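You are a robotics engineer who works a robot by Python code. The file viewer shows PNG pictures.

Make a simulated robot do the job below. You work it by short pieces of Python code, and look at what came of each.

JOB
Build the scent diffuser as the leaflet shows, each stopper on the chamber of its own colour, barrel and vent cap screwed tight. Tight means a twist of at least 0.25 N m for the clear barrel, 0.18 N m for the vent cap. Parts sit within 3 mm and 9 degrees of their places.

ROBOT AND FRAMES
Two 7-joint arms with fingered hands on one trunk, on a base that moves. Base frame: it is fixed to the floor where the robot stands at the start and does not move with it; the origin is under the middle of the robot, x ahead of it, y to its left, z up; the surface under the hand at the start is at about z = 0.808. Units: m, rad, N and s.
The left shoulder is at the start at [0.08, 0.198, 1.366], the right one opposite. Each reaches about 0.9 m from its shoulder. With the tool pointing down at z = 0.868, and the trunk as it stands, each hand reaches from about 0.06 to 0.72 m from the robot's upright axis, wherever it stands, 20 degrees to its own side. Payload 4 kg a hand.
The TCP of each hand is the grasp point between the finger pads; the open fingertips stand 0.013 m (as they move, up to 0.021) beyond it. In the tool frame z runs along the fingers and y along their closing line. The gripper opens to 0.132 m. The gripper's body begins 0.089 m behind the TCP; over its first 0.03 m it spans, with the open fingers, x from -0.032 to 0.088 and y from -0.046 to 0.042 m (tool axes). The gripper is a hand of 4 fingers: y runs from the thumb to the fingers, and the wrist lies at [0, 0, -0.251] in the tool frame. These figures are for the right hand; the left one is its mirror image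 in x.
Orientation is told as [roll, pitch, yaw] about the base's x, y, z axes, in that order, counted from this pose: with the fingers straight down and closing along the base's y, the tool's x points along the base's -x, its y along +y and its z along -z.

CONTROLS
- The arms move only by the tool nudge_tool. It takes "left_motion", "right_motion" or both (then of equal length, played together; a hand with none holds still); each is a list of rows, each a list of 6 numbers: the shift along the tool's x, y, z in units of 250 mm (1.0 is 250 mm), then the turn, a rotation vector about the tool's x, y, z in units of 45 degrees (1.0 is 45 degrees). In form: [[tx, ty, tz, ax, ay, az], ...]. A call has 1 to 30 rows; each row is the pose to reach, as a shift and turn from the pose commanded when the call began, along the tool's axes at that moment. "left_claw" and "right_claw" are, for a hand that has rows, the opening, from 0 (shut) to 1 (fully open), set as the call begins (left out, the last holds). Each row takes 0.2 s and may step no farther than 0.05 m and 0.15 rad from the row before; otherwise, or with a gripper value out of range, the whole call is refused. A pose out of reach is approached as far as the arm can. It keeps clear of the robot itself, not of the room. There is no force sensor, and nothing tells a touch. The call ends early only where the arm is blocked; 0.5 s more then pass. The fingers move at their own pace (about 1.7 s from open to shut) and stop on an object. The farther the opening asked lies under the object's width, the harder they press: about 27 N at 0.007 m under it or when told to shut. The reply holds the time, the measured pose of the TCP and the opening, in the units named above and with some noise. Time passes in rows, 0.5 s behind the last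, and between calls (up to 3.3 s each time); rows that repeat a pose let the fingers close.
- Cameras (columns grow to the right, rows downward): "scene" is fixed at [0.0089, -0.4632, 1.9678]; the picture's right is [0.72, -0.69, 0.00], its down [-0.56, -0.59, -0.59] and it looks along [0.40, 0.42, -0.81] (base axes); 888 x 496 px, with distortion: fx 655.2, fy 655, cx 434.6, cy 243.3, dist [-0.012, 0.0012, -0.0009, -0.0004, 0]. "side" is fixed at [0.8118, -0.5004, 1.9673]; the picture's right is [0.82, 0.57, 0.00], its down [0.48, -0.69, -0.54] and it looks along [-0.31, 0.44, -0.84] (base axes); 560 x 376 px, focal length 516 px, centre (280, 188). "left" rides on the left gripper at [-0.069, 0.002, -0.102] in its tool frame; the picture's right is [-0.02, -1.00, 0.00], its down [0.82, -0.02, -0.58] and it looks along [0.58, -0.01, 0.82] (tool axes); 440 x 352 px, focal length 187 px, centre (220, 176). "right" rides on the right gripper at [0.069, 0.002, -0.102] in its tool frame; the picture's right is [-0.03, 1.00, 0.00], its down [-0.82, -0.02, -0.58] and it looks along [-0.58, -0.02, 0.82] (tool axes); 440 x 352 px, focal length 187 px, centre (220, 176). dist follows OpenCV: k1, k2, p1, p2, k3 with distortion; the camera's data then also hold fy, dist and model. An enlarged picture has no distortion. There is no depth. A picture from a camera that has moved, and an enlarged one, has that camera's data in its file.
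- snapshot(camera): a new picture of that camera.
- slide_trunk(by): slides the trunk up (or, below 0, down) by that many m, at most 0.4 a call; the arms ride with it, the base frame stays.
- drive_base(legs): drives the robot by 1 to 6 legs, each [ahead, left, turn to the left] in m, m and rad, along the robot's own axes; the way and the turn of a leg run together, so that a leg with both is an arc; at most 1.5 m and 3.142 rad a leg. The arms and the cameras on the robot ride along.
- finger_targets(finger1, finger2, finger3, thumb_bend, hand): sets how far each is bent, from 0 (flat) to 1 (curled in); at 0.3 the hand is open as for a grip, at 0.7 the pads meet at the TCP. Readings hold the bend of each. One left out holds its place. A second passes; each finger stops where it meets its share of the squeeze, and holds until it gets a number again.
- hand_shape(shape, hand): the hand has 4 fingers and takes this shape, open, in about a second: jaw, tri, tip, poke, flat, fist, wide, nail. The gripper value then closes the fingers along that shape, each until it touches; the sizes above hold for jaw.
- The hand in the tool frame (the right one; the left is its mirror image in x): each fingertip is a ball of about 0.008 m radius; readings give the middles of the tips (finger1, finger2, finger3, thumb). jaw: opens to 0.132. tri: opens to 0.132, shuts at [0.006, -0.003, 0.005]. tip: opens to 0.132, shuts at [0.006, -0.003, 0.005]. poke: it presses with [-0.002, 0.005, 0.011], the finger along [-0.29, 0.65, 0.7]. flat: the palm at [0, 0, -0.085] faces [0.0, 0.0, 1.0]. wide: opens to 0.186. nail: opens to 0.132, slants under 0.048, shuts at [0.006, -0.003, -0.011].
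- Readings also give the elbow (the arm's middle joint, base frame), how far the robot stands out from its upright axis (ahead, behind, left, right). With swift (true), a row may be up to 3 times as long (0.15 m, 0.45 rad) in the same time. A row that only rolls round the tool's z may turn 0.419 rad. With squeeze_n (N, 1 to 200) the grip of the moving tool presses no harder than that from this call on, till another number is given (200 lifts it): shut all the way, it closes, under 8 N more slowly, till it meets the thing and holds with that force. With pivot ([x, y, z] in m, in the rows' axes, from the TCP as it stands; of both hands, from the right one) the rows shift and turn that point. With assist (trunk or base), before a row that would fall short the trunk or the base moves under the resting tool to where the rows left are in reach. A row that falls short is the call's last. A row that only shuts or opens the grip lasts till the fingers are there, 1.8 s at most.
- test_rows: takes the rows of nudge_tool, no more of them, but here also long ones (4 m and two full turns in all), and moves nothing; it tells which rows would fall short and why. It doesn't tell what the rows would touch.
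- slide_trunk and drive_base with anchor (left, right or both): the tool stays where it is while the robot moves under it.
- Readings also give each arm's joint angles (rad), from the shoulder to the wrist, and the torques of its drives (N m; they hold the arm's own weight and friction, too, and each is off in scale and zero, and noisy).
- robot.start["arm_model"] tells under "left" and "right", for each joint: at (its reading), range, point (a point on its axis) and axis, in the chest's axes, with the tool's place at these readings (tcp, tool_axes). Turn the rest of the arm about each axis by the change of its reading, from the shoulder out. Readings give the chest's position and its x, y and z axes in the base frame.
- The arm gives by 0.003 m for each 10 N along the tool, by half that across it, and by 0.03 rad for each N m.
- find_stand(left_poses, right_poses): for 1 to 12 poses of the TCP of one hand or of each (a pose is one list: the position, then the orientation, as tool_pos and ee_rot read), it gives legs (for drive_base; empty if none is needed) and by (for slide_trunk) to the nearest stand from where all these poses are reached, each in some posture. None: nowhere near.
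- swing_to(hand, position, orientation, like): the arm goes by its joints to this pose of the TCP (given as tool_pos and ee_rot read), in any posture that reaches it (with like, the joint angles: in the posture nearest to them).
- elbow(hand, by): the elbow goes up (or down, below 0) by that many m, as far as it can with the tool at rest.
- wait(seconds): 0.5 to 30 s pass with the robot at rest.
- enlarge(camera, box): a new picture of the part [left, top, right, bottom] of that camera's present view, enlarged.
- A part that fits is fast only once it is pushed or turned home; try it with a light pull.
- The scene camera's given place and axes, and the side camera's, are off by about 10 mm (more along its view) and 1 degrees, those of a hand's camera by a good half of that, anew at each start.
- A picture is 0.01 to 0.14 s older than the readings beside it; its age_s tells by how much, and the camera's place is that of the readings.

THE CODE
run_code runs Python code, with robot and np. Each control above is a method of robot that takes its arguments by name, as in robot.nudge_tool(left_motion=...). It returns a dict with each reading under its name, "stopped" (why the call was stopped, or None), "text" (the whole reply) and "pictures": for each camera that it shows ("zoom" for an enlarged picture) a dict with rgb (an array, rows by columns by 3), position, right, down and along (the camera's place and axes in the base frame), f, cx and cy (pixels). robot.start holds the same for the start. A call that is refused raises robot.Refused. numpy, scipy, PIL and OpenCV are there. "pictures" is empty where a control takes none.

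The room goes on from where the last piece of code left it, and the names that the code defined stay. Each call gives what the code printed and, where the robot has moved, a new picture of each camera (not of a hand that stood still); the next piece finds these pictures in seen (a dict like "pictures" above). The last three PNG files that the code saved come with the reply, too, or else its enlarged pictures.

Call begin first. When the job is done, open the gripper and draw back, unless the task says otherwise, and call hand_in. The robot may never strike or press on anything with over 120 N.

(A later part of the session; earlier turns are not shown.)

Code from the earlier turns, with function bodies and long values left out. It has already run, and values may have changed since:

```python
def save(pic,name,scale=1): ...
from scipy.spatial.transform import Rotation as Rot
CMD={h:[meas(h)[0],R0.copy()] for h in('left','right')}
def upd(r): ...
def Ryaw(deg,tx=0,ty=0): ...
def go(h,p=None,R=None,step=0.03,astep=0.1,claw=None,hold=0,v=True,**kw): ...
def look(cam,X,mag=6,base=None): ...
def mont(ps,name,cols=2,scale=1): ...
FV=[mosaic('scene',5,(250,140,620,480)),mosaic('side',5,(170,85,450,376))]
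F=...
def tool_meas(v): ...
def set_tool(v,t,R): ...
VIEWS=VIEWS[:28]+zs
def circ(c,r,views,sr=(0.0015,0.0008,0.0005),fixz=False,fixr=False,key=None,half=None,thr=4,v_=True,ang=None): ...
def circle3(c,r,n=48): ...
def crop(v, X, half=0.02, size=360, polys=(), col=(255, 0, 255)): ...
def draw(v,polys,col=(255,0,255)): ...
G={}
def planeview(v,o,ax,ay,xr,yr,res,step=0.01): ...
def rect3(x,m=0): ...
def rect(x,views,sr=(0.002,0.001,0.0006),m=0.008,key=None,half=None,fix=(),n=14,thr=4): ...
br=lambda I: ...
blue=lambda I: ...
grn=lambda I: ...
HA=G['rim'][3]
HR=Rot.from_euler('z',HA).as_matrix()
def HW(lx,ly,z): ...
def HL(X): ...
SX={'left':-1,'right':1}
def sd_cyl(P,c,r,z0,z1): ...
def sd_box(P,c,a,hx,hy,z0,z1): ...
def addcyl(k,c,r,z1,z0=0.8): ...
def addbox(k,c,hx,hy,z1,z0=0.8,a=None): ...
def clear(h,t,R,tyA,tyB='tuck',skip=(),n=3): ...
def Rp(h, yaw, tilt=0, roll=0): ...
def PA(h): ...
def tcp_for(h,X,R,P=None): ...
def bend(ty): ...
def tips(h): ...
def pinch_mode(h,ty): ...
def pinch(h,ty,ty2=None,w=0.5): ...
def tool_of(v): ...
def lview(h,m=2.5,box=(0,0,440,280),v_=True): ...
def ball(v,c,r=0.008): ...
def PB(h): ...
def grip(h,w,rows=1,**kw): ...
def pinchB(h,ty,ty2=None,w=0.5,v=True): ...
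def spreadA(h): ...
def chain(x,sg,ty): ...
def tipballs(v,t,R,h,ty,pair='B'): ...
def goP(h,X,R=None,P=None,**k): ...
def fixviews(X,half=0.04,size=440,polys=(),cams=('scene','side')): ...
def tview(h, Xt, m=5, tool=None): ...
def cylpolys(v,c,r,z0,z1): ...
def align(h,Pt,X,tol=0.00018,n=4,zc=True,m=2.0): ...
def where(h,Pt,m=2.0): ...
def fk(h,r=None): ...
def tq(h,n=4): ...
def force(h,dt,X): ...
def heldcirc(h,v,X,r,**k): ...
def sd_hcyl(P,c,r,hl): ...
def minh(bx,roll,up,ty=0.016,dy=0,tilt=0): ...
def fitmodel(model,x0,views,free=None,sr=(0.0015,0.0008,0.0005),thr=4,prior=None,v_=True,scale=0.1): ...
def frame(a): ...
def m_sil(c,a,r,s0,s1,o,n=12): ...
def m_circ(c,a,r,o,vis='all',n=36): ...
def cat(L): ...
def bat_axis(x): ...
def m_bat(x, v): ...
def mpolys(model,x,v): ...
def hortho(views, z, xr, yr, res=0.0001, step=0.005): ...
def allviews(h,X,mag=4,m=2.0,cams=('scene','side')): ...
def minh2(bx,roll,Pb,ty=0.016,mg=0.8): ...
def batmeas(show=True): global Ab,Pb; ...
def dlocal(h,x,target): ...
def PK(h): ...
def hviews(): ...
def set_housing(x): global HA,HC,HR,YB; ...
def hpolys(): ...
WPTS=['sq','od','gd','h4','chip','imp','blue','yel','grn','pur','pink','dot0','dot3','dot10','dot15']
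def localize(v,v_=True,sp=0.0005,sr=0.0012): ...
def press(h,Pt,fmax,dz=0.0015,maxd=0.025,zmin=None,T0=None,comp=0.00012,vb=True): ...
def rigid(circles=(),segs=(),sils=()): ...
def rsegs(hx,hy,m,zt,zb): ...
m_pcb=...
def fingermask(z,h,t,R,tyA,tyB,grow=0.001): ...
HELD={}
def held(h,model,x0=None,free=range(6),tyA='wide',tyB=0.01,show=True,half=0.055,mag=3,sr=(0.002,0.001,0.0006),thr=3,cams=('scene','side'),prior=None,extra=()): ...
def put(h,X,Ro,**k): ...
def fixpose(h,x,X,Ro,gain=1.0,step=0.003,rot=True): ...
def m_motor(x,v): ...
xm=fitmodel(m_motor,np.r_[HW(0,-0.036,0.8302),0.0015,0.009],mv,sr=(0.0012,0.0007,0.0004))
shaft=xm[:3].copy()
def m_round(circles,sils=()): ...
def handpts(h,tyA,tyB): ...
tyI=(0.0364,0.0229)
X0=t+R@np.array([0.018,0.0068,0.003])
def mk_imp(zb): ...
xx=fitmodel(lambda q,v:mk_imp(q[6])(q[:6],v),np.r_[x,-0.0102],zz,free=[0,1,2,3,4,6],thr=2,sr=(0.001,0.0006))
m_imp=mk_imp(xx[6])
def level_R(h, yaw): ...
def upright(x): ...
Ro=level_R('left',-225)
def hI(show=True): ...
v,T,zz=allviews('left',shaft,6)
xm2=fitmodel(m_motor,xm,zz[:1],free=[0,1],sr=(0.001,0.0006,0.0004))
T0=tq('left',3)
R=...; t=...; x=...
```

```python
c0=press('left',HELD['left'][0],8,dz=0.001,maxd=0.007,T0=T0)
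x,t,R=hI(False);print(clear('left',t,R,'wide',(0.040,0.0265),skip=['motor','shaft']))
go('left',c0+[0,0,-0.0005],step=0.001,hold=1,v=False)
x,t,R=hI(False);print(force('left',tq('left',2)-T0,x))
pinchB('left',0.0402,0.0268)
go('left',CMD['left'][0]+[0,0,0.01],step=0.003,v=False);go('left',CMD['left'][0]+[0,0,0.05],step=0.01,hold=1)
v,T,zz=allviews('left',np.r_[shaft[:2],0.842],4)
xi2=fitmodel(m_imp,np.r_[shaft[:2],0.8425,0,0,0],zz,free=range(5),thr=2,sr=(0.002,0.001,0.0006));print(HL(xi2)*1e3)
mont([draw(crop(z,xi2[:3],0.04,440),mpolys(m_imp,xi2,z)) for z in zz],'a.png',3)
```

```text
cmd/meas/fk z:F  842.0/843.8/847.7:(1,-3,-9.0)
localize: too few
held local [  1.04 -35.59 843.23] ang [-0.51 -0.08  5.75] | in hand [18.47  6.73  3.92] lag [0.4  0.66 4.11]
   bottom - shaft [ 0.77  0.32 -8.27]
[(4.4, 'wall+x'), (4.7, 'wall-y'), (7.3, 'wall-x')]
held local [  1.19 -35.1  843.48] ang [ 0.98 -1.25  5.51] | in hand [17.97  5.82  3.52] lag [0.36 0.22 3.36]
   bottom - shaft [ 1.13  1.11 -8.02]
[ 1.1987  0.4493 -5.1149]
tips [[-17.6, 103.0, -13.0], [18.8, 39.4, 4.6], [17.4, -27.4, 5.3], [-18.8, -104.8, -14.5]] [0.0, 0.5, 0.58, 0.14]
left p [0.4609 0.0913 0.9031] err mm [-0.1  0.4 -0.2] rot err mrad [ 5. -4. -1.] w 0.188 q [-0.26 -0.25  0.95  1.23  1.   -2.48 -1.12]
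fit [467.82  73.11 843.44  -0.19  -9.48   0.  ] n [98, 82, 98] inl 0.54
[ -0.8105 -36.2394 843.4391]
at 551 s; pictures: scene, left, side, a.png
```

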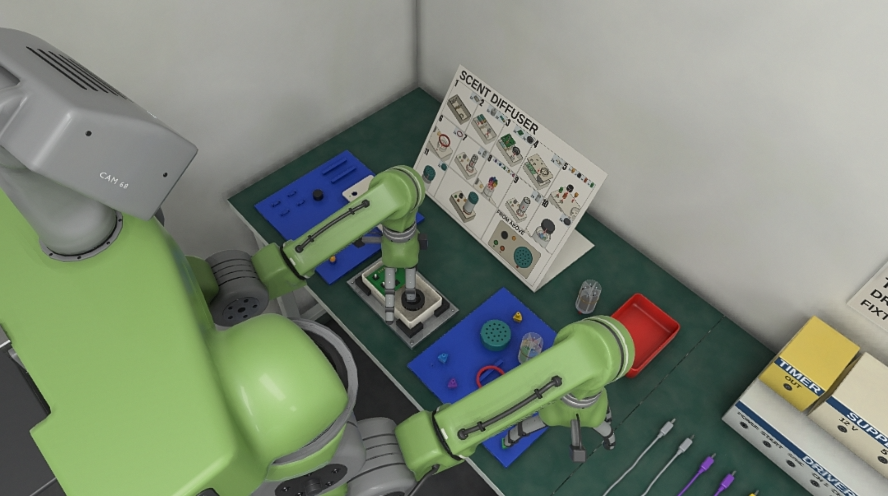

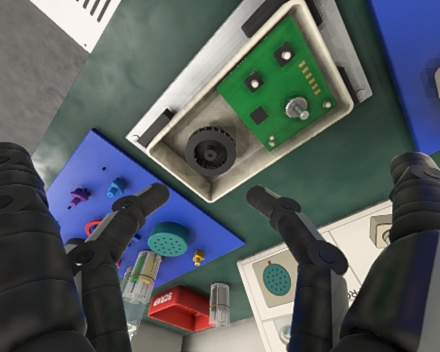

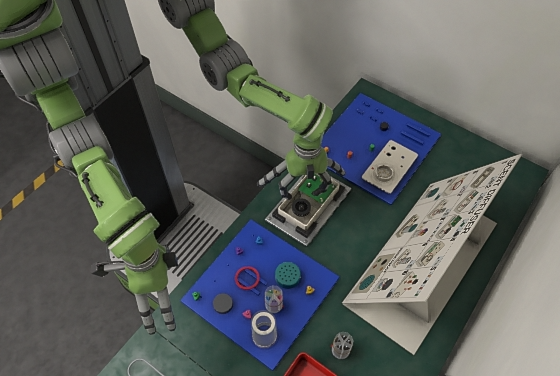

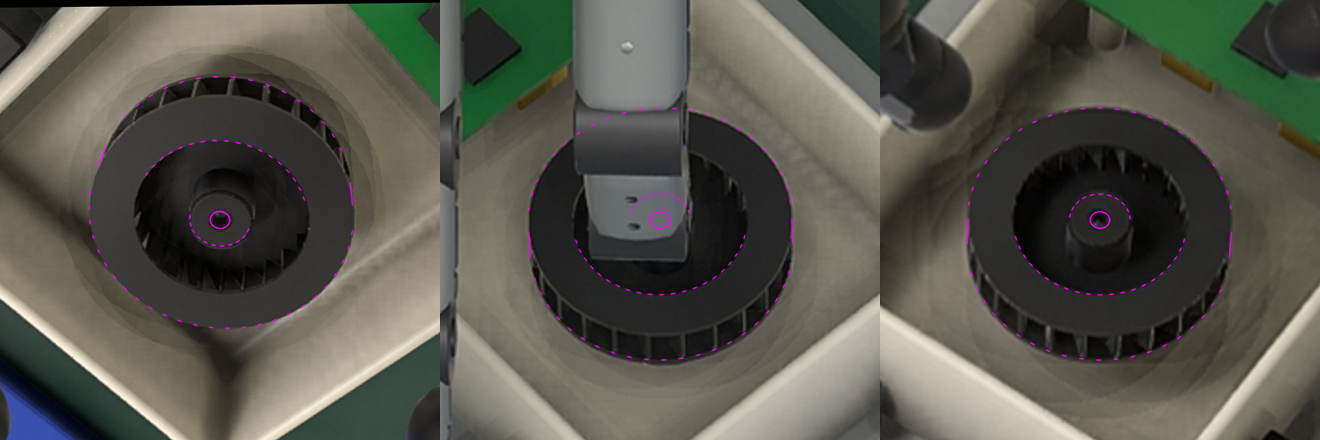

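```python
upd(robot.hand_shape(shape='poke',hand='left'))
go('left',[0.47,0.2,0.93],Ryaw(-180),hold=1)
xr=rect(G['rim'],hviews(),key=br,half='far',fix=(2,4,5),n=30);set_housing(xr)
zf=hviews();xp=fitmodel(m_pcb,np.r_[HW(0.0003,0.039,0.8363),0,0,HA],zf,thr=3);print(HL(xp)*1e3)
xi2=fitmodel(m_imp,xi2,zf,free=range(5),thr=2);print(HL(xi2)*1e3)
HCIRC=[]
R=Rp('left',-180);Xc=xi2[:3]+[0,0,0.0004]
goP('left',Xc+[0,0,0.04],R,PK('left'));goP('left',Xc+[0,0,0.003],R,PK('left'),step=0.008,hold=1)
v,t,R=align('left',PK('left'),Xc+[0,0,0.003],tol=0.0005,n=2)
c0=press('left',PK('left'),11,dz=0.0012,maxd=0.014,zmin=0.838)
go('left',c0+[0,0,0.06],step=0.008,v=False)
upd(robot.hand_shape(shape='jaw',hand='left'))
go('left',[0.47,0.22,0.93],Ryaw(-180),hold=1)
zf=hviews();xi3=fitmodel(m_imp,xi2,zf,free=range(5),thr=2);print(HL(xi3)*1e3)
mont([draw(crop(z,HW(0,0,0.84),0.085,600),mpolys(m_imp,xi3,z)) for z in zf],'a.png',2)
```

```text
left p [0.4699 0.1997 0.931 ] err mm [-0.1 -0.3  1. ] rot err mrad [ 2. -1. -3.] w 0.0 q [ 0.   -0.34  1.14  1.14  1.02 -2.54 -0.56]
rect [468.23 108.33 846.1  -18.05  43.99  78.04] deg -1.03 n 120 inl 0.63
housing [468.31 108.7 ] -1.04
fit [469.26 147.28 836.27  -9.99  -0.64 -19.63] n [141, 143] inl 0.49
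[  0.2574  38.587  836.2709]
fit [467.77  72.96 843.52  -3.91  -0.43   0.  ] n [104, 96] inl 0.55
[  0.1076 -35.7393 843.5246]
left p [0.4661 0.0731 0.8993] err mm [-1.7  0.1  1.6] rot err mrad [ 1. -0. -6.] w 0.0 q [-0.31 -0.26  1.07  1.05  0.88 -2.36 -0.38]
left p [0.4696 0.0727 0.8608] err mm [ 1.8 -0.3  0.1] rot err mrad [-1.  0. -6.] w 0.0 q [-0.31 -0.23  0.95  1.06  0.79 -2.22 -0.48]
 align [-0.77 -0.02  0.31] rot [ 0.9 -0.8 -5. ]
 align [ 1.   -0.51 -0.05] rot [-0.1 -0.4 -5.5]
cmd/meas/fk z:F  846.0/845.6/846.0:(0,-0,-0.2) 844.8/845.1/846.3:(-0,-0,-0.2) 843.6/844.0/845.8:(1,-0,-2.9) 842.4/843.9/844.2:(2,-1,-4.9) 841.2/843.9/844.6:(-0,0,-4.8) 840.0/843.5/845.1:(0,-0,-6.6) 838.8/843.5/844.1:(1,0,-9.0) 837.6/843.5/844.4:(1,-0,-11.0)
left p [0.4688 0.2217 0.9299] err mm [-1.2  1.7 -0.1] rot err mrad [ 1. -4. -4.] w 0.1306 q [ 0.06 -0.32  1.13  1.16  1.03 -2.56 -0.61]
fit [467.97  72.41 843.52   1.96  -4.36   0.  ] n [97, 98] inl 0.55
[  0.3186 -36.2861 843.5231]
at 574 s; pictures: scene, left, side, a.png
```

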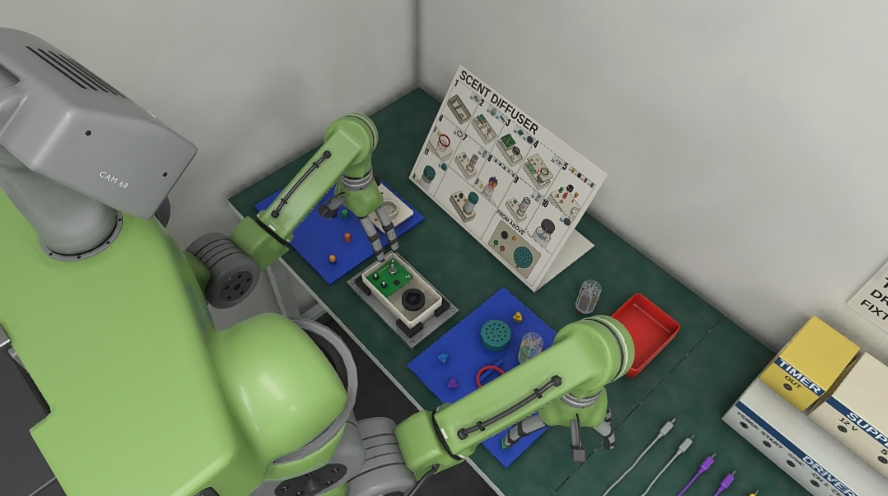

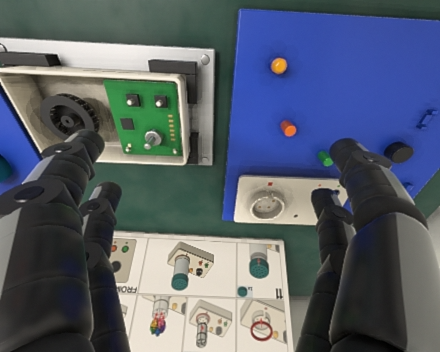

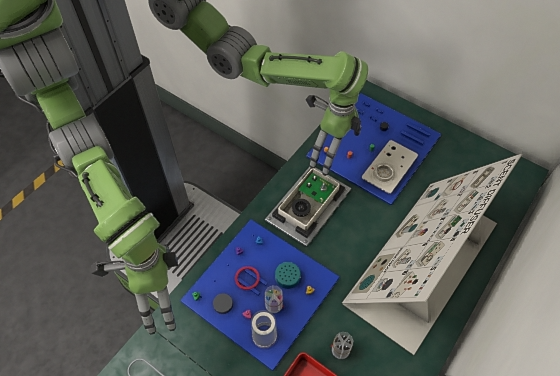

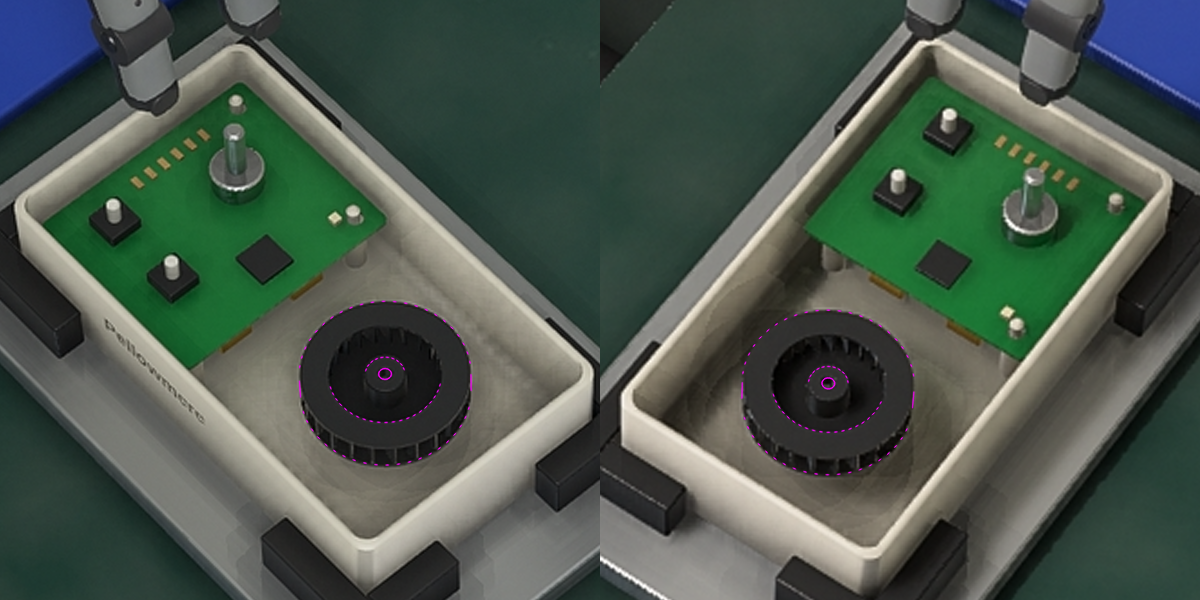

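```python
upd(robot.hand_shape(shape='poke',hand='left'))
R=Rp('left',-180);Xc=xi3[:3]+[0,0,0.0004]
goP('left',Xc+[0,0,0.05],R,PK('left'));goP('left',Xc+[0,0,0.003],R,PK('left'),step=0.008,hold=1)
v,t,R=align('left',PK('left'),Xc+[0,0,0.003],tol=0.0005,n=2)
c0=press('left',PK('left'),22,dz=0.0015,maxd=0.021,zmin=0.838);print(tips('left')[3])
go('left',c0+[0,0,0.06],step=0.008,v=False)
upd(robot.hand_shape(shape='jaw',hand='left'))
go('left',[0.52,0.27,0.93],Ryaw(-180),hold=1)
xr=rect(G['rim'],hviews(),key=br,half='far',fix=(2,4,5),n=30);set_housing(xr)
zf=hviews();xi3=fitmodel(m_imp,xi2,zf,free=range(5),thr=2);print(HL(xi3)*1e3)
go('left',[0.57,0.31,0.92],Ryaw(-180),hold=1);lv=[lview('left',3.5,(60,0,440,240))]
mont([crop(lv[0],[0.587,0.327,0.825],0.085,700),crop(FV[1],[0.587,0.327,0.825],0.085,700)],'a.png',2)
```

```text
left p [0.4687 0.0714 0.907 ] err mm [ 0.7 -1.  -0.7] rot err mrad [ 3. -4. -4.] w 0.0 q [-0.32 -0.25  1.05  1.09  0.92 -2.42 -0.34]
left p [0.4681 0.0722 0.8599] err mm [ 0.1 -0.2 -0.8] rot err mrad [ 2.  1. -5.] w 0.0 q [-0.31 -0.21  0.91  1.09  0.8  -2.25 -0.46]
 align [-0.2   0.03  0.29] rot [ 1.8  0.1 -4. ]
cmd/meas/fk z:F  845.4/845.1/846.4:(0,0,-0.1) 843.9/843.6/845.5:(1,-0,-0.7) 842.4/843.9/845.0:(0,-0,-2.2) 840.9/844.0/844.3:(1,-0,-5.6) 839.4/843.8/844.4:(1,-1,-7.9) 837.9/843.6/843.5:(1,-1,-11.4) 836.4/843.7/844.1:(2,-1,-13.2) 834.9/843.2/843.6:(2,-1,-15.9) 833.4/844.1/844.7:(3,-2,-19.2) 831.9/842.5/843.9:(2,-2,-21.4) 830.4/842.0/844.0:(2,-2,-23.5)
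[0.0002 0.001  0.0046]
left p [0.5191 0.2699 0.9284] err mm [-0.9 -0.1 -1.6] rot err mrad [-0. -0. -7.] w 0.1309 q [ 0.16 -0.06  0.98  1.01  0.98 -2.49 -0.76]
rect [469.13 108.13 846.1  -17.99  43.99  78.04] deg -1.03 n 119 inl 0.68
housing [469.21 108.5 ] -1.04
fit [468.51  72.33 843.73   0.26  -2.59   0.  ] n [103, 91] inl 0.56
[ -0.0392 -36.1745 843.7286]
left p [0.5705 0.3111 0.9209] err mm [0.5 1.1 0.9] rot err mrad [ 2. -2. -7.] w 0.1309 q [ 0.23  0.23  0.76  0.87  0.87 -2.34 -0.94]
loc [ 0.41  0.39 -1.74 -0.07 -0.57 -0.3 ] n 103 4 med 0.068
tool by vision - cmd [-0.32  0.38  0.42] [ 1.4 -1.1 -5.2]
at 601 s; pictures: scene, left, side, a.png
```

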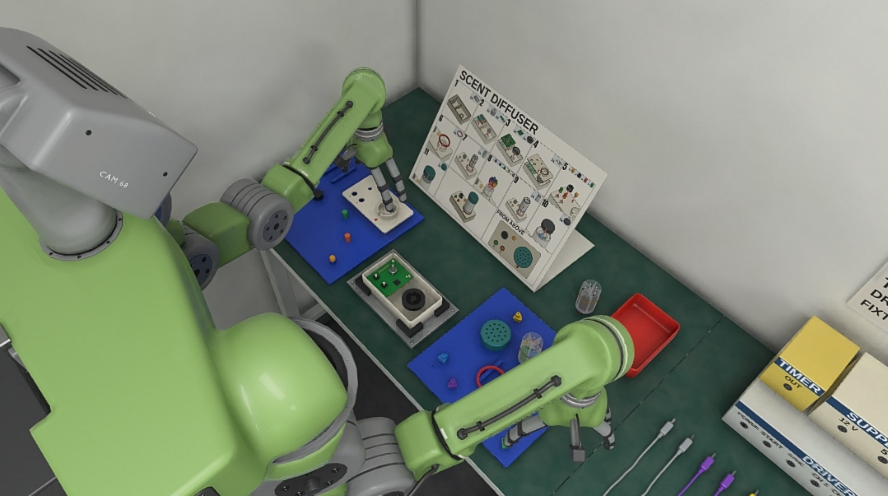

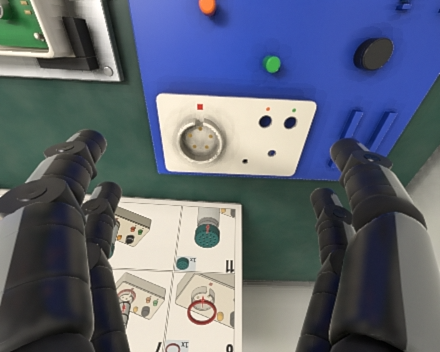

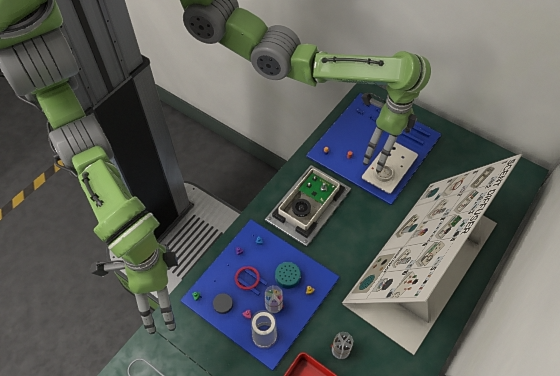

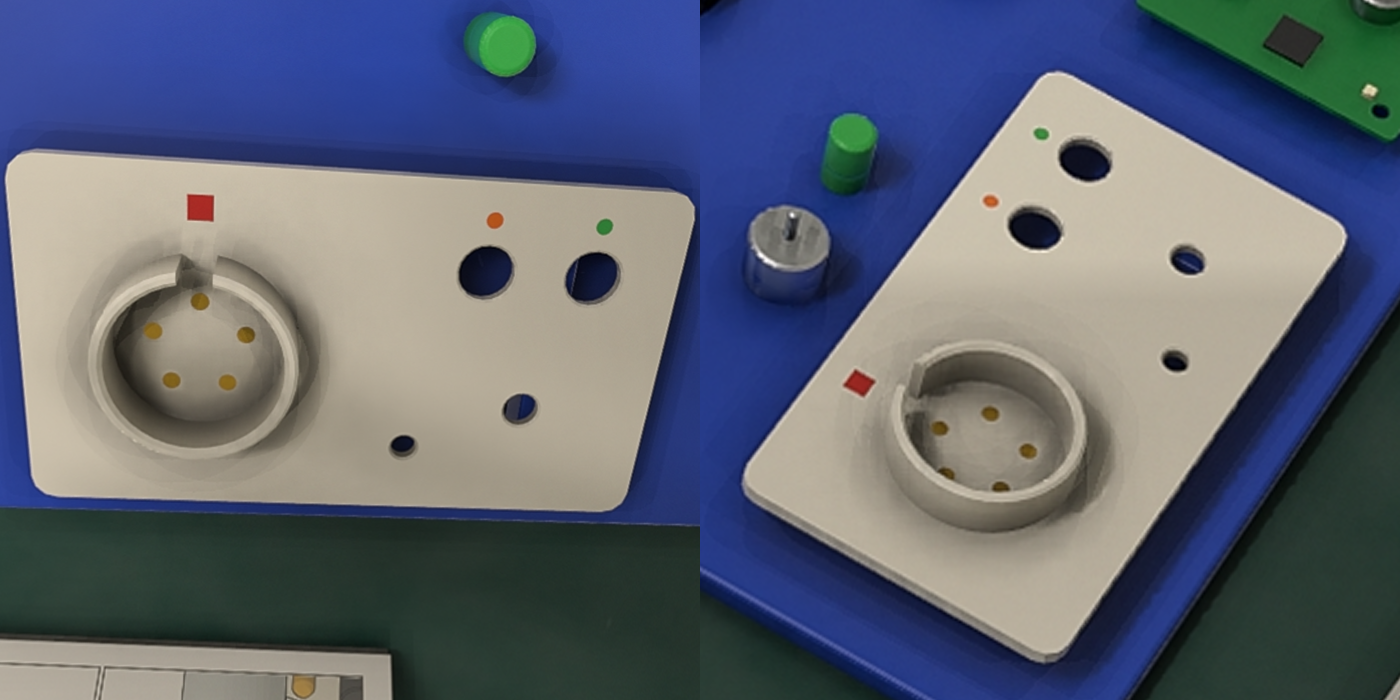

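```python
LVs=lv+[VIEWS[i] for i in(13,15,16,18,20,21)]+FV
LR=Rot.from_euler('z',G['lid'][3]).as_matrix()
def LL(X): return LR.T@(np.array(X[:3])-G['lid'][:3])
def LW(l): return G['lid'][:3]+LR@np.array(l)
co=circ(LW([0,-0.036,0.012]),0.0235,LVs,half='far',key=br,sr=(0.002,0.001,0.0005),thr=2);ci=circ(LW([0,-0.036,0.012]),0.0205,LVs,half='near',key=lambda I:-I[...,0],sr=(0.002,0.001,0.0005),thr=2)
print(LL(co)*1e3,LL(ci)*1e3)
HO={}
for k,l,r in [('g',(-0.022,0.057),0.0066),('o',(-0.022,0.031),0.0066),('k',(0.014,0.045),0.0043),('l',(0.026,0.016),0.0033)]:
    HO[k]=circ(LW(np.r_[l,0]),r,LVs,key=lambda I:-I[...,0],half='near',fixz=True,sr=(0.001,0.0006,0.0004));print(k,LL(HO[k])*1e3)
for k,l in [('gd',(-0.035,0.057)),('od',(-0.035,0.031))]:
    HO[k]=circ(LW(np.r_[l,0]),0.002,LVs,sr=(0.001,0.0006,0.0004));print(k,LL(HO[k])*1e3)
mont([crop(z,LW([0,-0.036,0.006]),0.035,440,[circle3(co,co[3]),circle3(ci,ci[3]),circle3(np.r_[co[:2],0.8249],co[3])]) for z in (LVs[0],LVs[3],FV[0],FV[1])],'a.png',4)
im=planeview(lv[0],LW([0,-0.036,co[2]-G['lid'][2]]),LR[:,1],LR[:,0],(-0.03,0.03),(-0.03,0.03),0.0001,0.005);save(im,'b.png')
```

```text
circ [587.21 290.87 837.78  23.52] n 308 inl 0.6
circ [587.19 290.95 837.48  20.37] n 311 inl 0.74
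[  0.0331 -36.0579  12.8556] [  0.0174 -35.9767  12.5544]
circ [566.79 384.05 824.93   6.72] n 298 inl 0.54
g [-22.1627  56.7194   0.    ]
circ [566.25 358.12 824.93   6.65] n 294 inl 0.56
o [-22.2041  30.779    0.    ]
circ [602.46 371.37 824.93   4.45] n 291 inl 0.6
k [13.7429 44.7187  0.    ]
circ [613.95 342.23 824.93   3.28] n 314 inl 0.63
l [25.7895 15.805   0.    ]
circ [553.97 384.61 824.85   1.83] n 545 inl 0.72
gd [-34.9923  57.0355  -0.0821]
circ [553.47 358.59 824.89   1.83] n 548 inl 0.69
od [-34.9916  31.0035  -0.0409]
at 601 s; pictures: a.png, b.png
```

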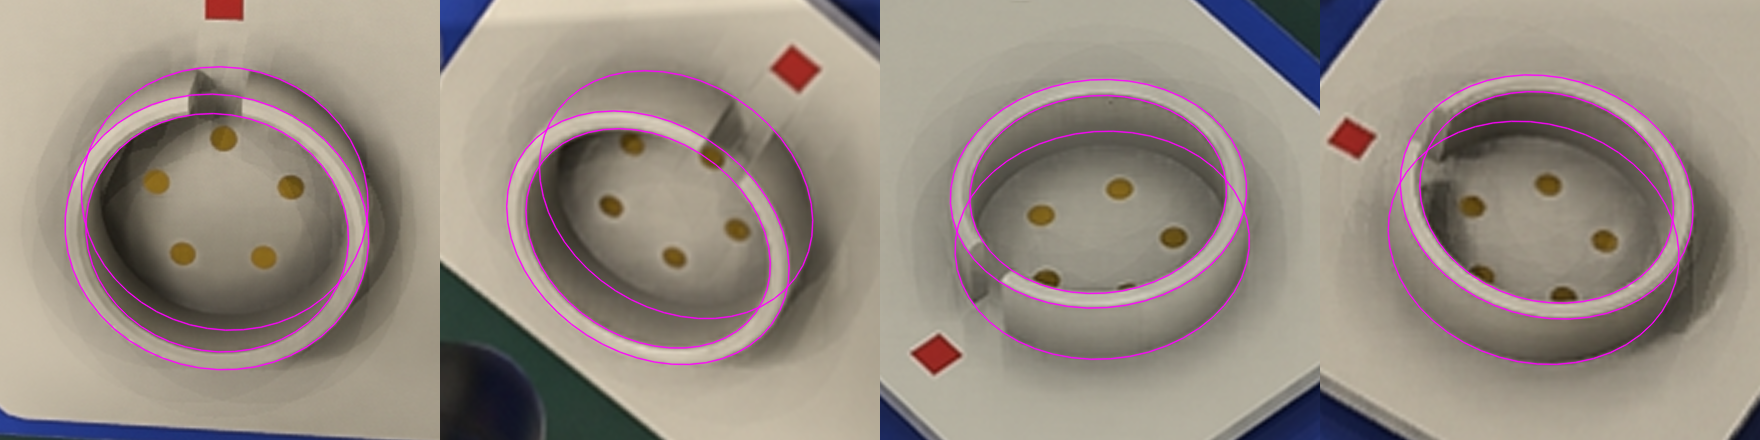

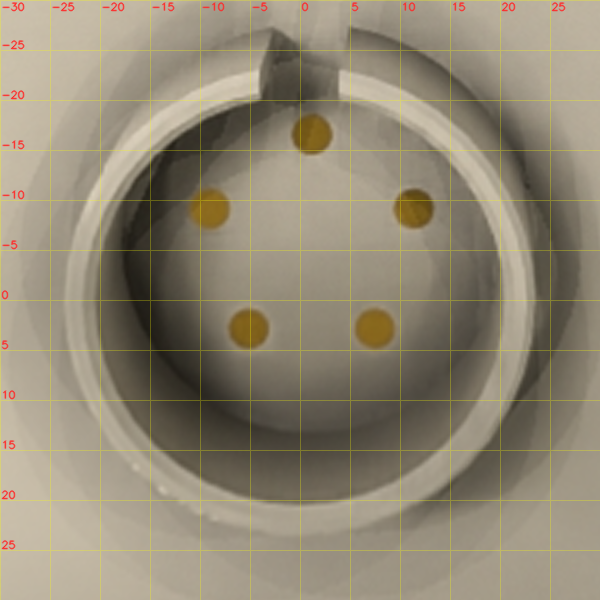

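```python
m_lid=rigid([((0,-0.036,0.0128),0.02352,'far'),((0,-0.036,0.0126),0.02037,'near'),((-0.035,0.057,0),0.00183,'all'),((-0.035,0.031,0),0.00183,'all'),((-0.022,0.057,0),0.0067,'near'),((-0.022,0.031,0),0.0067,'near'),((0.014,0.045,0),0.0045,'near'),((0.026,0.016,0),0.0033,'near')],rsegs(0.0441,0.0781,0.009,0,None))
xl=fitmodel(m_lid,np.r_[G['lid'][:3],0,0,G['lid'][3]],LVs,thr=3)
for k in('sq','od','gd','h4'):WPTS.remove(k)
P4=np.array([0,0,0.005])
grip('left',0.046)
R=Rp('left',-180+np.degrees(xl[5]));Xp=LW([0,-0.036,0.0102])
print(clear('left',Xp-R@P4,R,0.031,0.031))
goP('left',Xp+[0,0,0.04],R,P4);goP('left',Xp+[0,0,0.018],R,P4,step=0.01,hold=1)
v,t,R=align('left',P4,Xp+[0,0,0.018],tol=0.0004,n=2)
go('left',CMD['left'][0]+[0,0,-0.017],step=0.005,hold=1)
v,t,R=align('left',P4,Xp,tol=0.0004,n=2)
mont([crop(v,Xp,0.05,400,tipballs(v,t,R,'left',0.031)+tipballs(v,t,R,'left',0.031,'A'))]+fixviews(Xp,0.05,size=400),'b.png',3)
```

```text
fit [587.85 326.91 824.86  -0.36  -0.12 -18.57] n [175, 165, 128, 169, 173, 174, 86, 162, 157] inl 0.67
tips [[-18.0, 30.6, 5.0], [18.1, 30.9, 5.2], [17.7, -30.5, 4.8], [-19.3, -30.3, 5.3]] w 0.046
[(1.1, 'lid'), (4.3, 'collar'), (18.1, 'matL')]
left p [0.5876 0.2901 0.8816] err mm [ 0.4 -0.8  1.5] rot err mrad [2. 2. 5.] w 0.046 q [ 0.18  0.32  0.6   0.82  0.75 -2.16 -1.01]
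left p [0.5874 0.2915 0.8587] err mm [0.2 0.6 0.6] rot err mrad [2. 2. 5.] w 0.046 q [ 0.18  0.33  0.55  0.81  0.7  -2.08 -1.06]
 align [ 0.89  0.32 -0.39] rot [1.3 2.6 5.6]
 align [-0.04  0.28  0.55] rot [1.8 2.4 3.7]
left p [0.5881 0.2911 0.8403] err mm [ 0.1 -0.1 -0.5] rot err mrad [2. 2. 5.] w 0.046 q [ 0.18  0.35  0.5   0.79  0.66 -2.01 -1.1 ]
 align [-0.33  0.13 -1.16] rot [1.7 1.3 4.6]
at 608 s; pictures: scene, left, side, b.png
```

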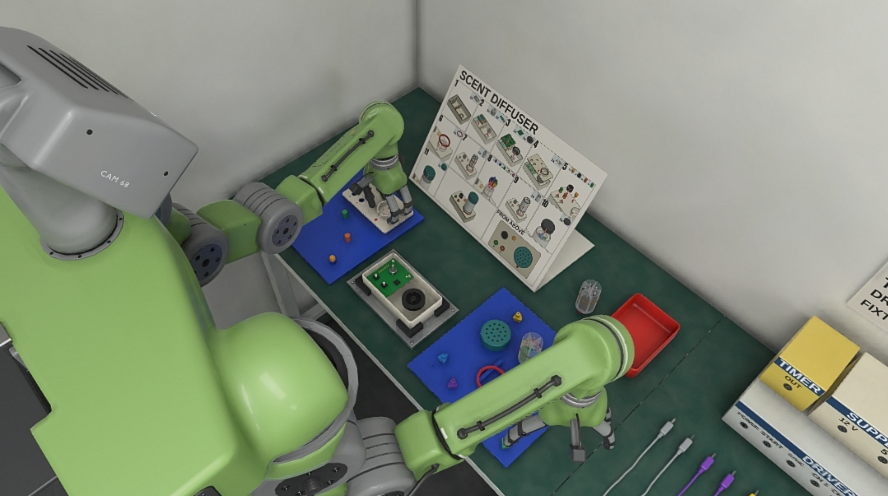

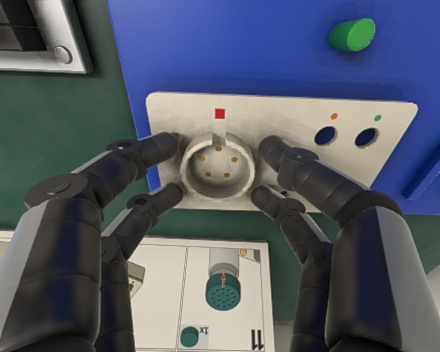

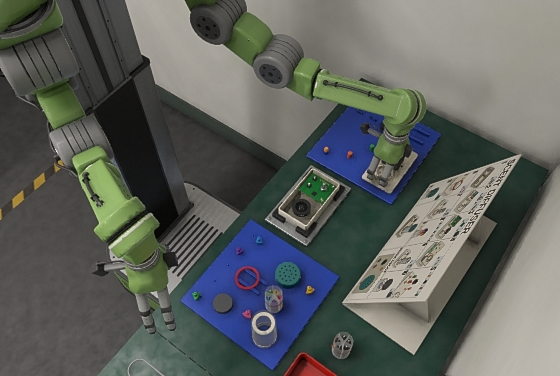

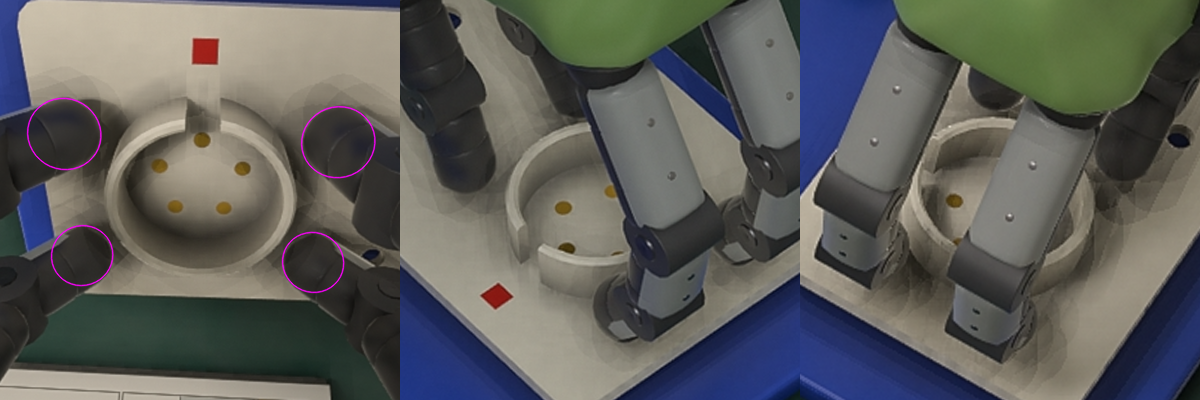

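```python
go('left',CMD['left'][0]+[-0.0002,0,-0.001],hold=1,v=False)
grip('left',0.024);upd(robot.wait(seconds=0.8));print(np.round(tips('left')*1e3,1).tolist())
go('left',CMD['left'][0]+[0,0,0.028],step=0.004,hold=2)
x,t,R=held('left',m_lid,xl+[0,0,0.028,0,0,0],tyA=0.023,tyB=0.023,half=0.085,mag=2,sr=(0.003,0.0015,0.0008))
x,t,R=held('left',m_lid,None,tyA=0.023,tyB=0.023,half=0.085,mag=2,sr=(0.001,0.0006))
```

```text
tips [[-18.1, 20.0, 3.9], [18.3, 19.9, 4.2], [17.9, -20.6, 3.8], [-20.3, -20.0, 3.3]] w 0.0289
[[-18.1, 20.0, 3.9], [18.4, 20.7, 3.9], [17.9, -20.6, 3.8], [-20.3, -20.0, 3.3]]
left p [0.5868 0.2914 0.8692] err mm [-1.   0.2  1.4] rot err mrad [ 0.  3. -4.] w 0.0288 q [ 0.18  0.32  0.58  0.81  0.72 -2.11 -1.05]
held local [114.54 220.6  853.27] ang [-0.36 -0.42  0.02] | in hand [ -0.19 -36.07  14.79] lag [-0.65 -0.3   0.26]
held local [114.51 220.6  853.35] ang [-0.38 -0.34  0.06] | in hand [ -0.22 -36.06  14.76] lag [-0.65 -0.28  0.31]
at 613 s; pictures: scene, left, side, a.png
```

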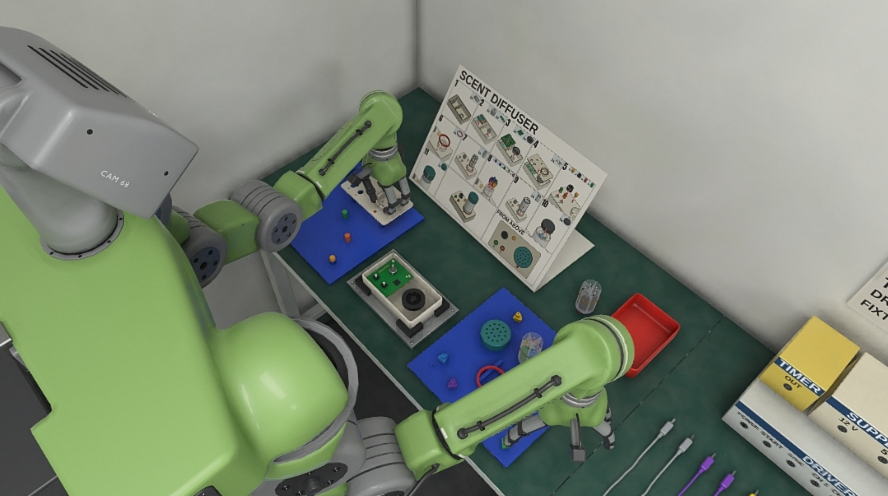

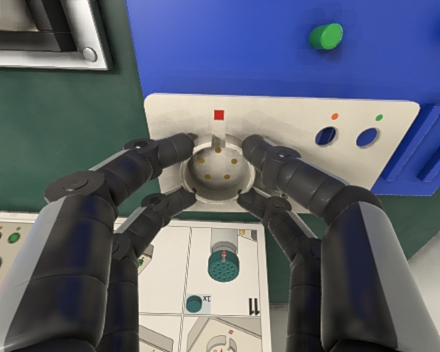

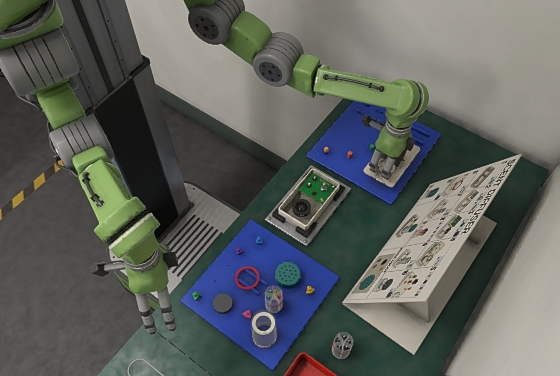

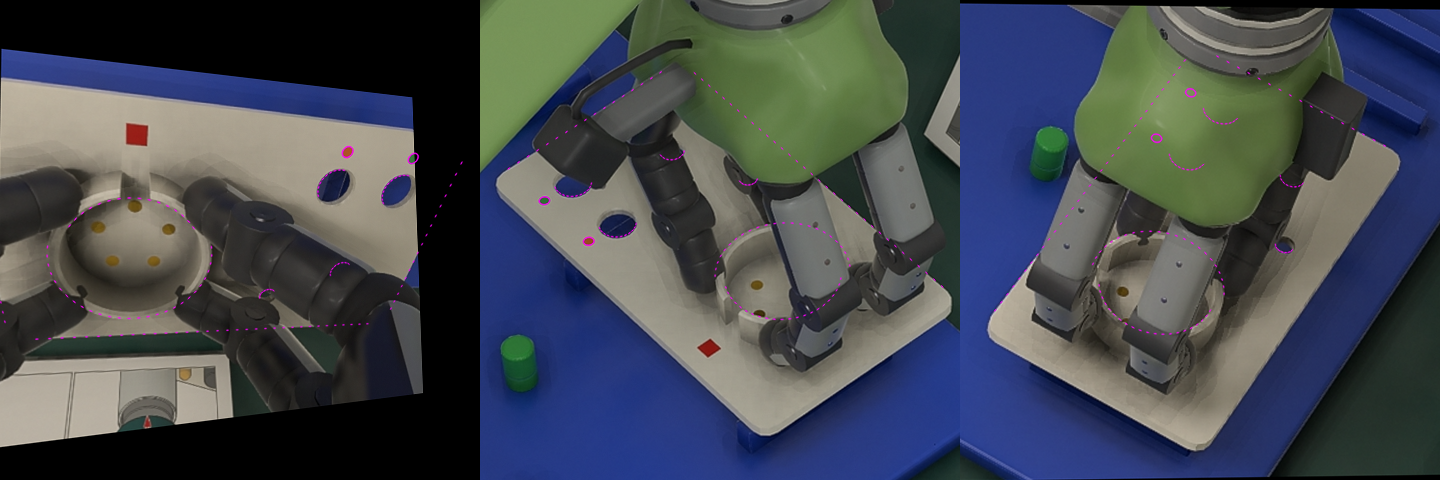

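```python
STATIC=[('matL',blue),('matR',blue)]
def hL(show=True,sr=(0.0015,0.0008,0.0005)): return held('left',m_lid,None,tyA=0.021,tyB=0.021,half=0.09,mag=1.7,sr=sr,show=show)
_look=look
go('left',CMD['left'][0]+[-0.02,0,0.04],step=0.012,v=False)
put('left',HW(0,0,0.89),HR,step=0.015)
put('left',HW(0,0,0.873),HR,step=0.006,hold=1)
def allviews(h,X,mag=4,m=2.0,cams=('scene','side')):
    v=lview(h,m,v_=False);T=tool_of(v)
    if mag>m: z=look(h,X,mag);tool_meas(z);set_tool(z,*T)
    else: z=v
    return v,T,[z]+[look(c,X,6 if mag>m else 4) for c in cams]
x,t,R=hL(False)
fixpose('left',x,HW(0,0,0.8705),HR);x,t,R=hL()
```

```text
left p [0.4676 0.0717 0.9042] err mm [-1.1 -0.6 -0.3] rot err mrad [ 2. -0.  3.] w 0.0292 q [-0.32 -0.22  1.02  1.1   0.93 -2.44 -0.34]
left p [0.4691 0.0723 0.8877] err mm [ 0.4 -0.   0.2] rot err mrad [ 2. -0.  3.] w 0.0292 q [-0.32 -0.21  0.96  1.1   0.88 -2.37 -0.39]
localize: too few
held local [ -0.16   0.25 873.5 ] ang [-0.51  1.46  0.17] | in hand [ -0.34 -35.62  14.24] lag [ 0.07  0.67 -0.08]
localize: too few
held local [  0.19  -1.15 869.73] ang [ 0.44 -1.14 -0.45] | in hand [ -0.81 -35.98  14.1 ] lag [ 0.54 -0.84 -0.91]
at 621 s; pictures: scene, left, side, a.png
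```

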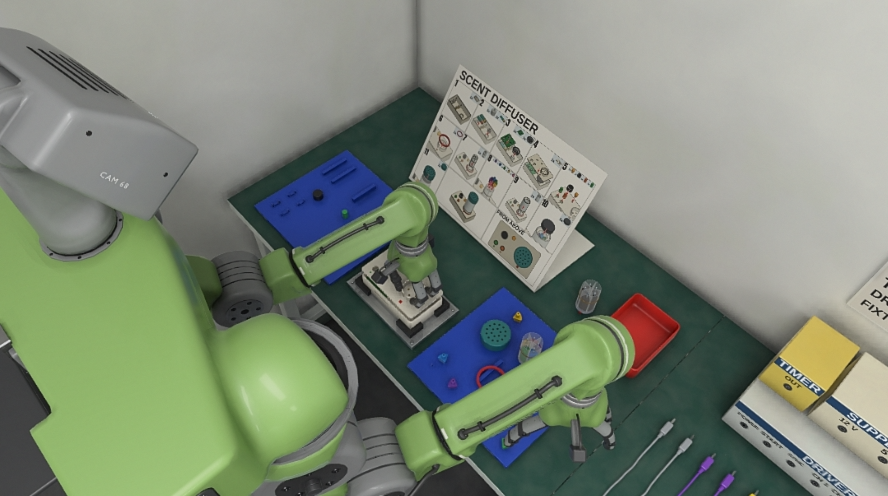

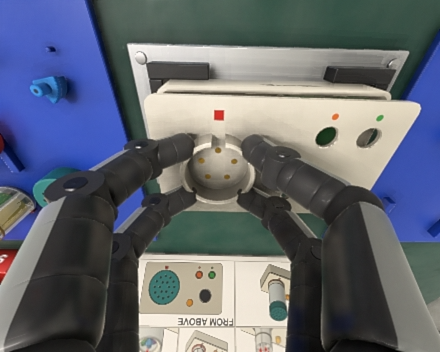

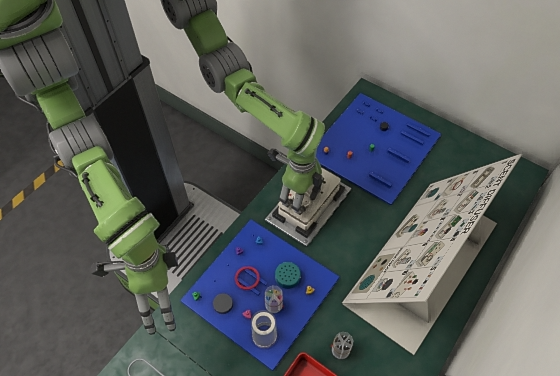

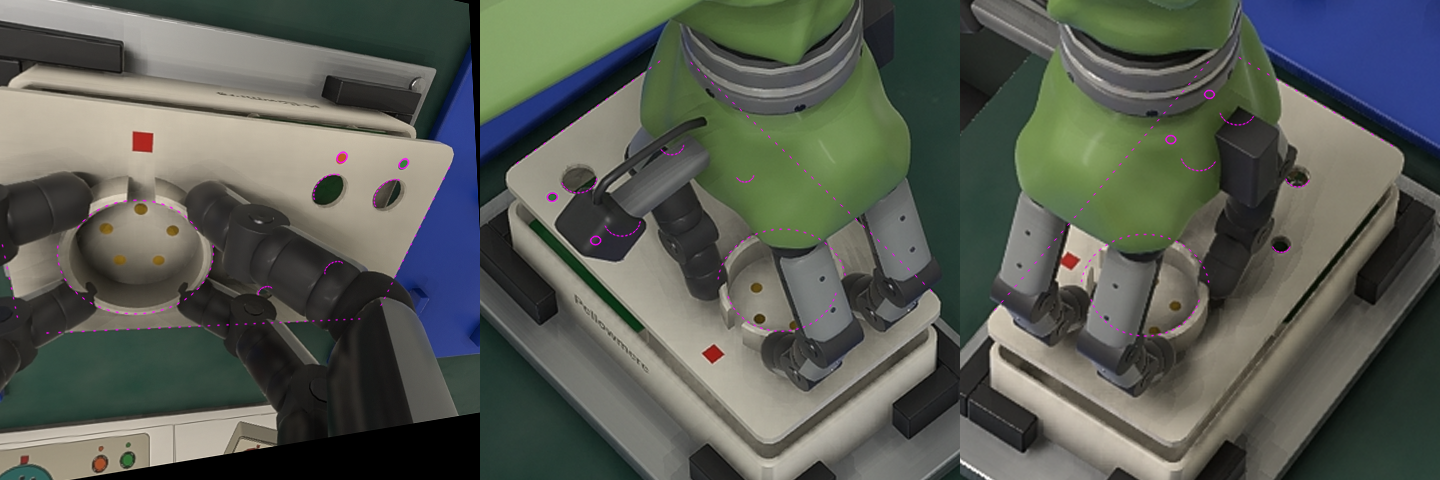

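```python
pads=[]
for k in range(5):
    a=np.pi+k*2*np.pi/5;pads.append(circ(LW([0.0114*np.cos(a),-0.036+0.0114*np.sin(a),0]),0.0021,lv+[VIEWS[13],VIEWS[15],VIEWS[18]],sr=(0.001,0.0005),fixz=True,v_=False))
print([np.round(np.r_[LL(p),p[3]]*1e3,2) for p in pads])
sq=rect(np.r_[F['sq'],G['lid'][3],0.003,0.003],LVs,m=0.0006,n=6,sr=(0.001,0.0005),fix=(2,3));sql=LL(sq);print(sql)
def segs2(cx,cy,hx,hy,m,z=0): return [((cx+a[0],cy+a[1]),(cx+b[0],cy+b[1]),z,z) for a,b,_,_ in rsegs(hx,hy,m,0,0)]
m_lid=rigid([((0,-0.036,0.0128),0.02352,'far'),((0,-0.036,0.0126),0.02037,'near'),((-0.035,0.057,0),0.00183,'all'),((-0.035,0.031,0),0.00183,'all'),((-0.022,0.057,0),0.0067,'near'),((-0.022,0.031,0),0.0067,'near'),((0.014,0.045,0),0.0045,'near'),((0.026,0.016,0),0.0033,'near')]+[(LL(p),p[3],'all') for p in pads],rsegs(0.0441,0.0781,0.009,0,None)+segs2(sql[0],sql[1],sq[4],sq[5],0.0006))
def held2(h,model,tyA,tyB,half=0.06,mag=3,fmag=6,show=True,sr=(0.0015,0.0008,0.0005),free=range(6),thr=3,cams=('scene','side'),pr=(0.001,0.02),inhand=True):
    # in-hand pose from the hand camera alone; place in the room from the fixed cameras
    Pt,Rt=HELD[h];X=CMD[h][0]+CMD[h][1]@Pt
    v=lview(h,2.0,v_=False);t,R=tool_of(v);z=v
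    if mag>2: z=look(h,X,mag);tool_meas(z);set_tool(z,t,R)
    zf=[look(c,X,fmag) for c in cams]
    for q in [z]+zf: fingermask(q,h,t,R,tyA,tyB)
    x=np.r_[t+R@Pt,Rot.from_matrix(R@Rt).as_rotvec()]
    if inhand:
        x=fitmodel(model,x,[z],free=free,sr=sr,thr=thr,v_=False,prior=[pr[0]]*3+[pr[1]]*3)
        Rx=Rot.from_rotvec(x[3:6]).as_matrix();dP=R.T@(x[:3]-t)-Pt;dR=Rot.from_matrix((R.T@Rx)@Rt.T).as_rotvec();HELD[h]=(Pt+dP,R.T@Rx)
    else: Rx=R@Rt;dP=dR=np.zeros(3)
    y=fitmodel(model,x,zf,free=range(3),sr=sr,thr=thr,v_=False,prior=[0.0005]*3+[1]*3)
    print('held',np.round(HL(y)*1e3,2),'ang',np.round(Rot.from_matrix(HR.T@Rx).as_euler('xyz',degrees=True),2),'| fixed-hand',np.round((y-x)[:3]*1e3,2),'slip',np.round(dP*1e3,2),np.round(np.degrees(dR),2),'lag',np.round((t-CMD[h][0])*1e3,2))
    if show: mont([draw(crop(z,x[:3],half,480),mpolys(model,x,z))]+[draw(crop(q,x[:3],half,480),mpolys(model,y,q)) for q in zf],'a.png',3)
    return y,t,R
HELD['left']=(np.array([-0.22,-36.06,14.76])*1e-3,(Rot.from_rotvec([0,0.003,-0.004]).as_matrix()@Rp('left',-180+np.degrees(xl[5]))).T@HR@Rot.from_euler('xyz',[-0.38,-0.34,0.06],degrees=True).as_matrix())
hL=lambda show=True: held2('left',m_lid,0.021,0.021,0.09,2,4,show)
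x,t,R=hL(False);x,t,R=hL(False);print(HELD['left'][0])
put('left',HW(0,0,0.8705),HR,step=0.003,astep=0.01,hold=1)
x,t,R=hL()
```

```text
[array([-11.46, -35.99,   0.  ,   2.11]), array([ -3.51, -46.9 ,   0.  ,   2.09]), array([  9.35, -42.73,   0.  ,   2.1 ]), array([  9.32, -29.22,   0.  ,   2.08]), array([ -3.54, -25.03,   0.  ,   2.1 ])]
rect [553.24 291.59 824.83 -19.11   2.92   2.93] deg -1.09 n 214 inl 0.77
[-0.0339 -0.036  -0.0001]
localize: too few
held [  0.06  -1.35 870.04] ang [ 0.62 -0.99 -0.36] | fixed-hand [-0.69 -0.14  0.58] slip [-0.03  0.12 -0.38] [ 0.09 -0.58  0.11] lag [ 0.54 -0.84 -0.91]
localize: too few
held [  0.09  -1.37 870.07] ang [ 0.63 -1.02 -0.39] | fixed-hand [-0.68 -0.17  0.61] slip [ 0.01 -0.02  0.  ] [0.   0.04 0.03] lag [ 0.54 -0.84 -0.91]
[-0.0002 -0.036   0.0144]
left p [0.4694 0.0728 0.8841] err mm [ 0.7  0.3 -0.6] rot err mrad [ 6. -1. -0.] w 0.0292 q [-0.32 -0.21  0.95  1.12  0.87 -2.35 -0.4 ]
localize: too few
held [  0.18  -0.49 870.42] ang [ 0.32 -0.1   0.02] | fixed-hand [-0.69 -0.28 -0.19] slip [ 0.01 -0.01  0.04] [ 0.02  0.05 -0.04] lag [ 0.83 -0.3  -0.04]
at 622 s; pictures: scene, side, a.png
```

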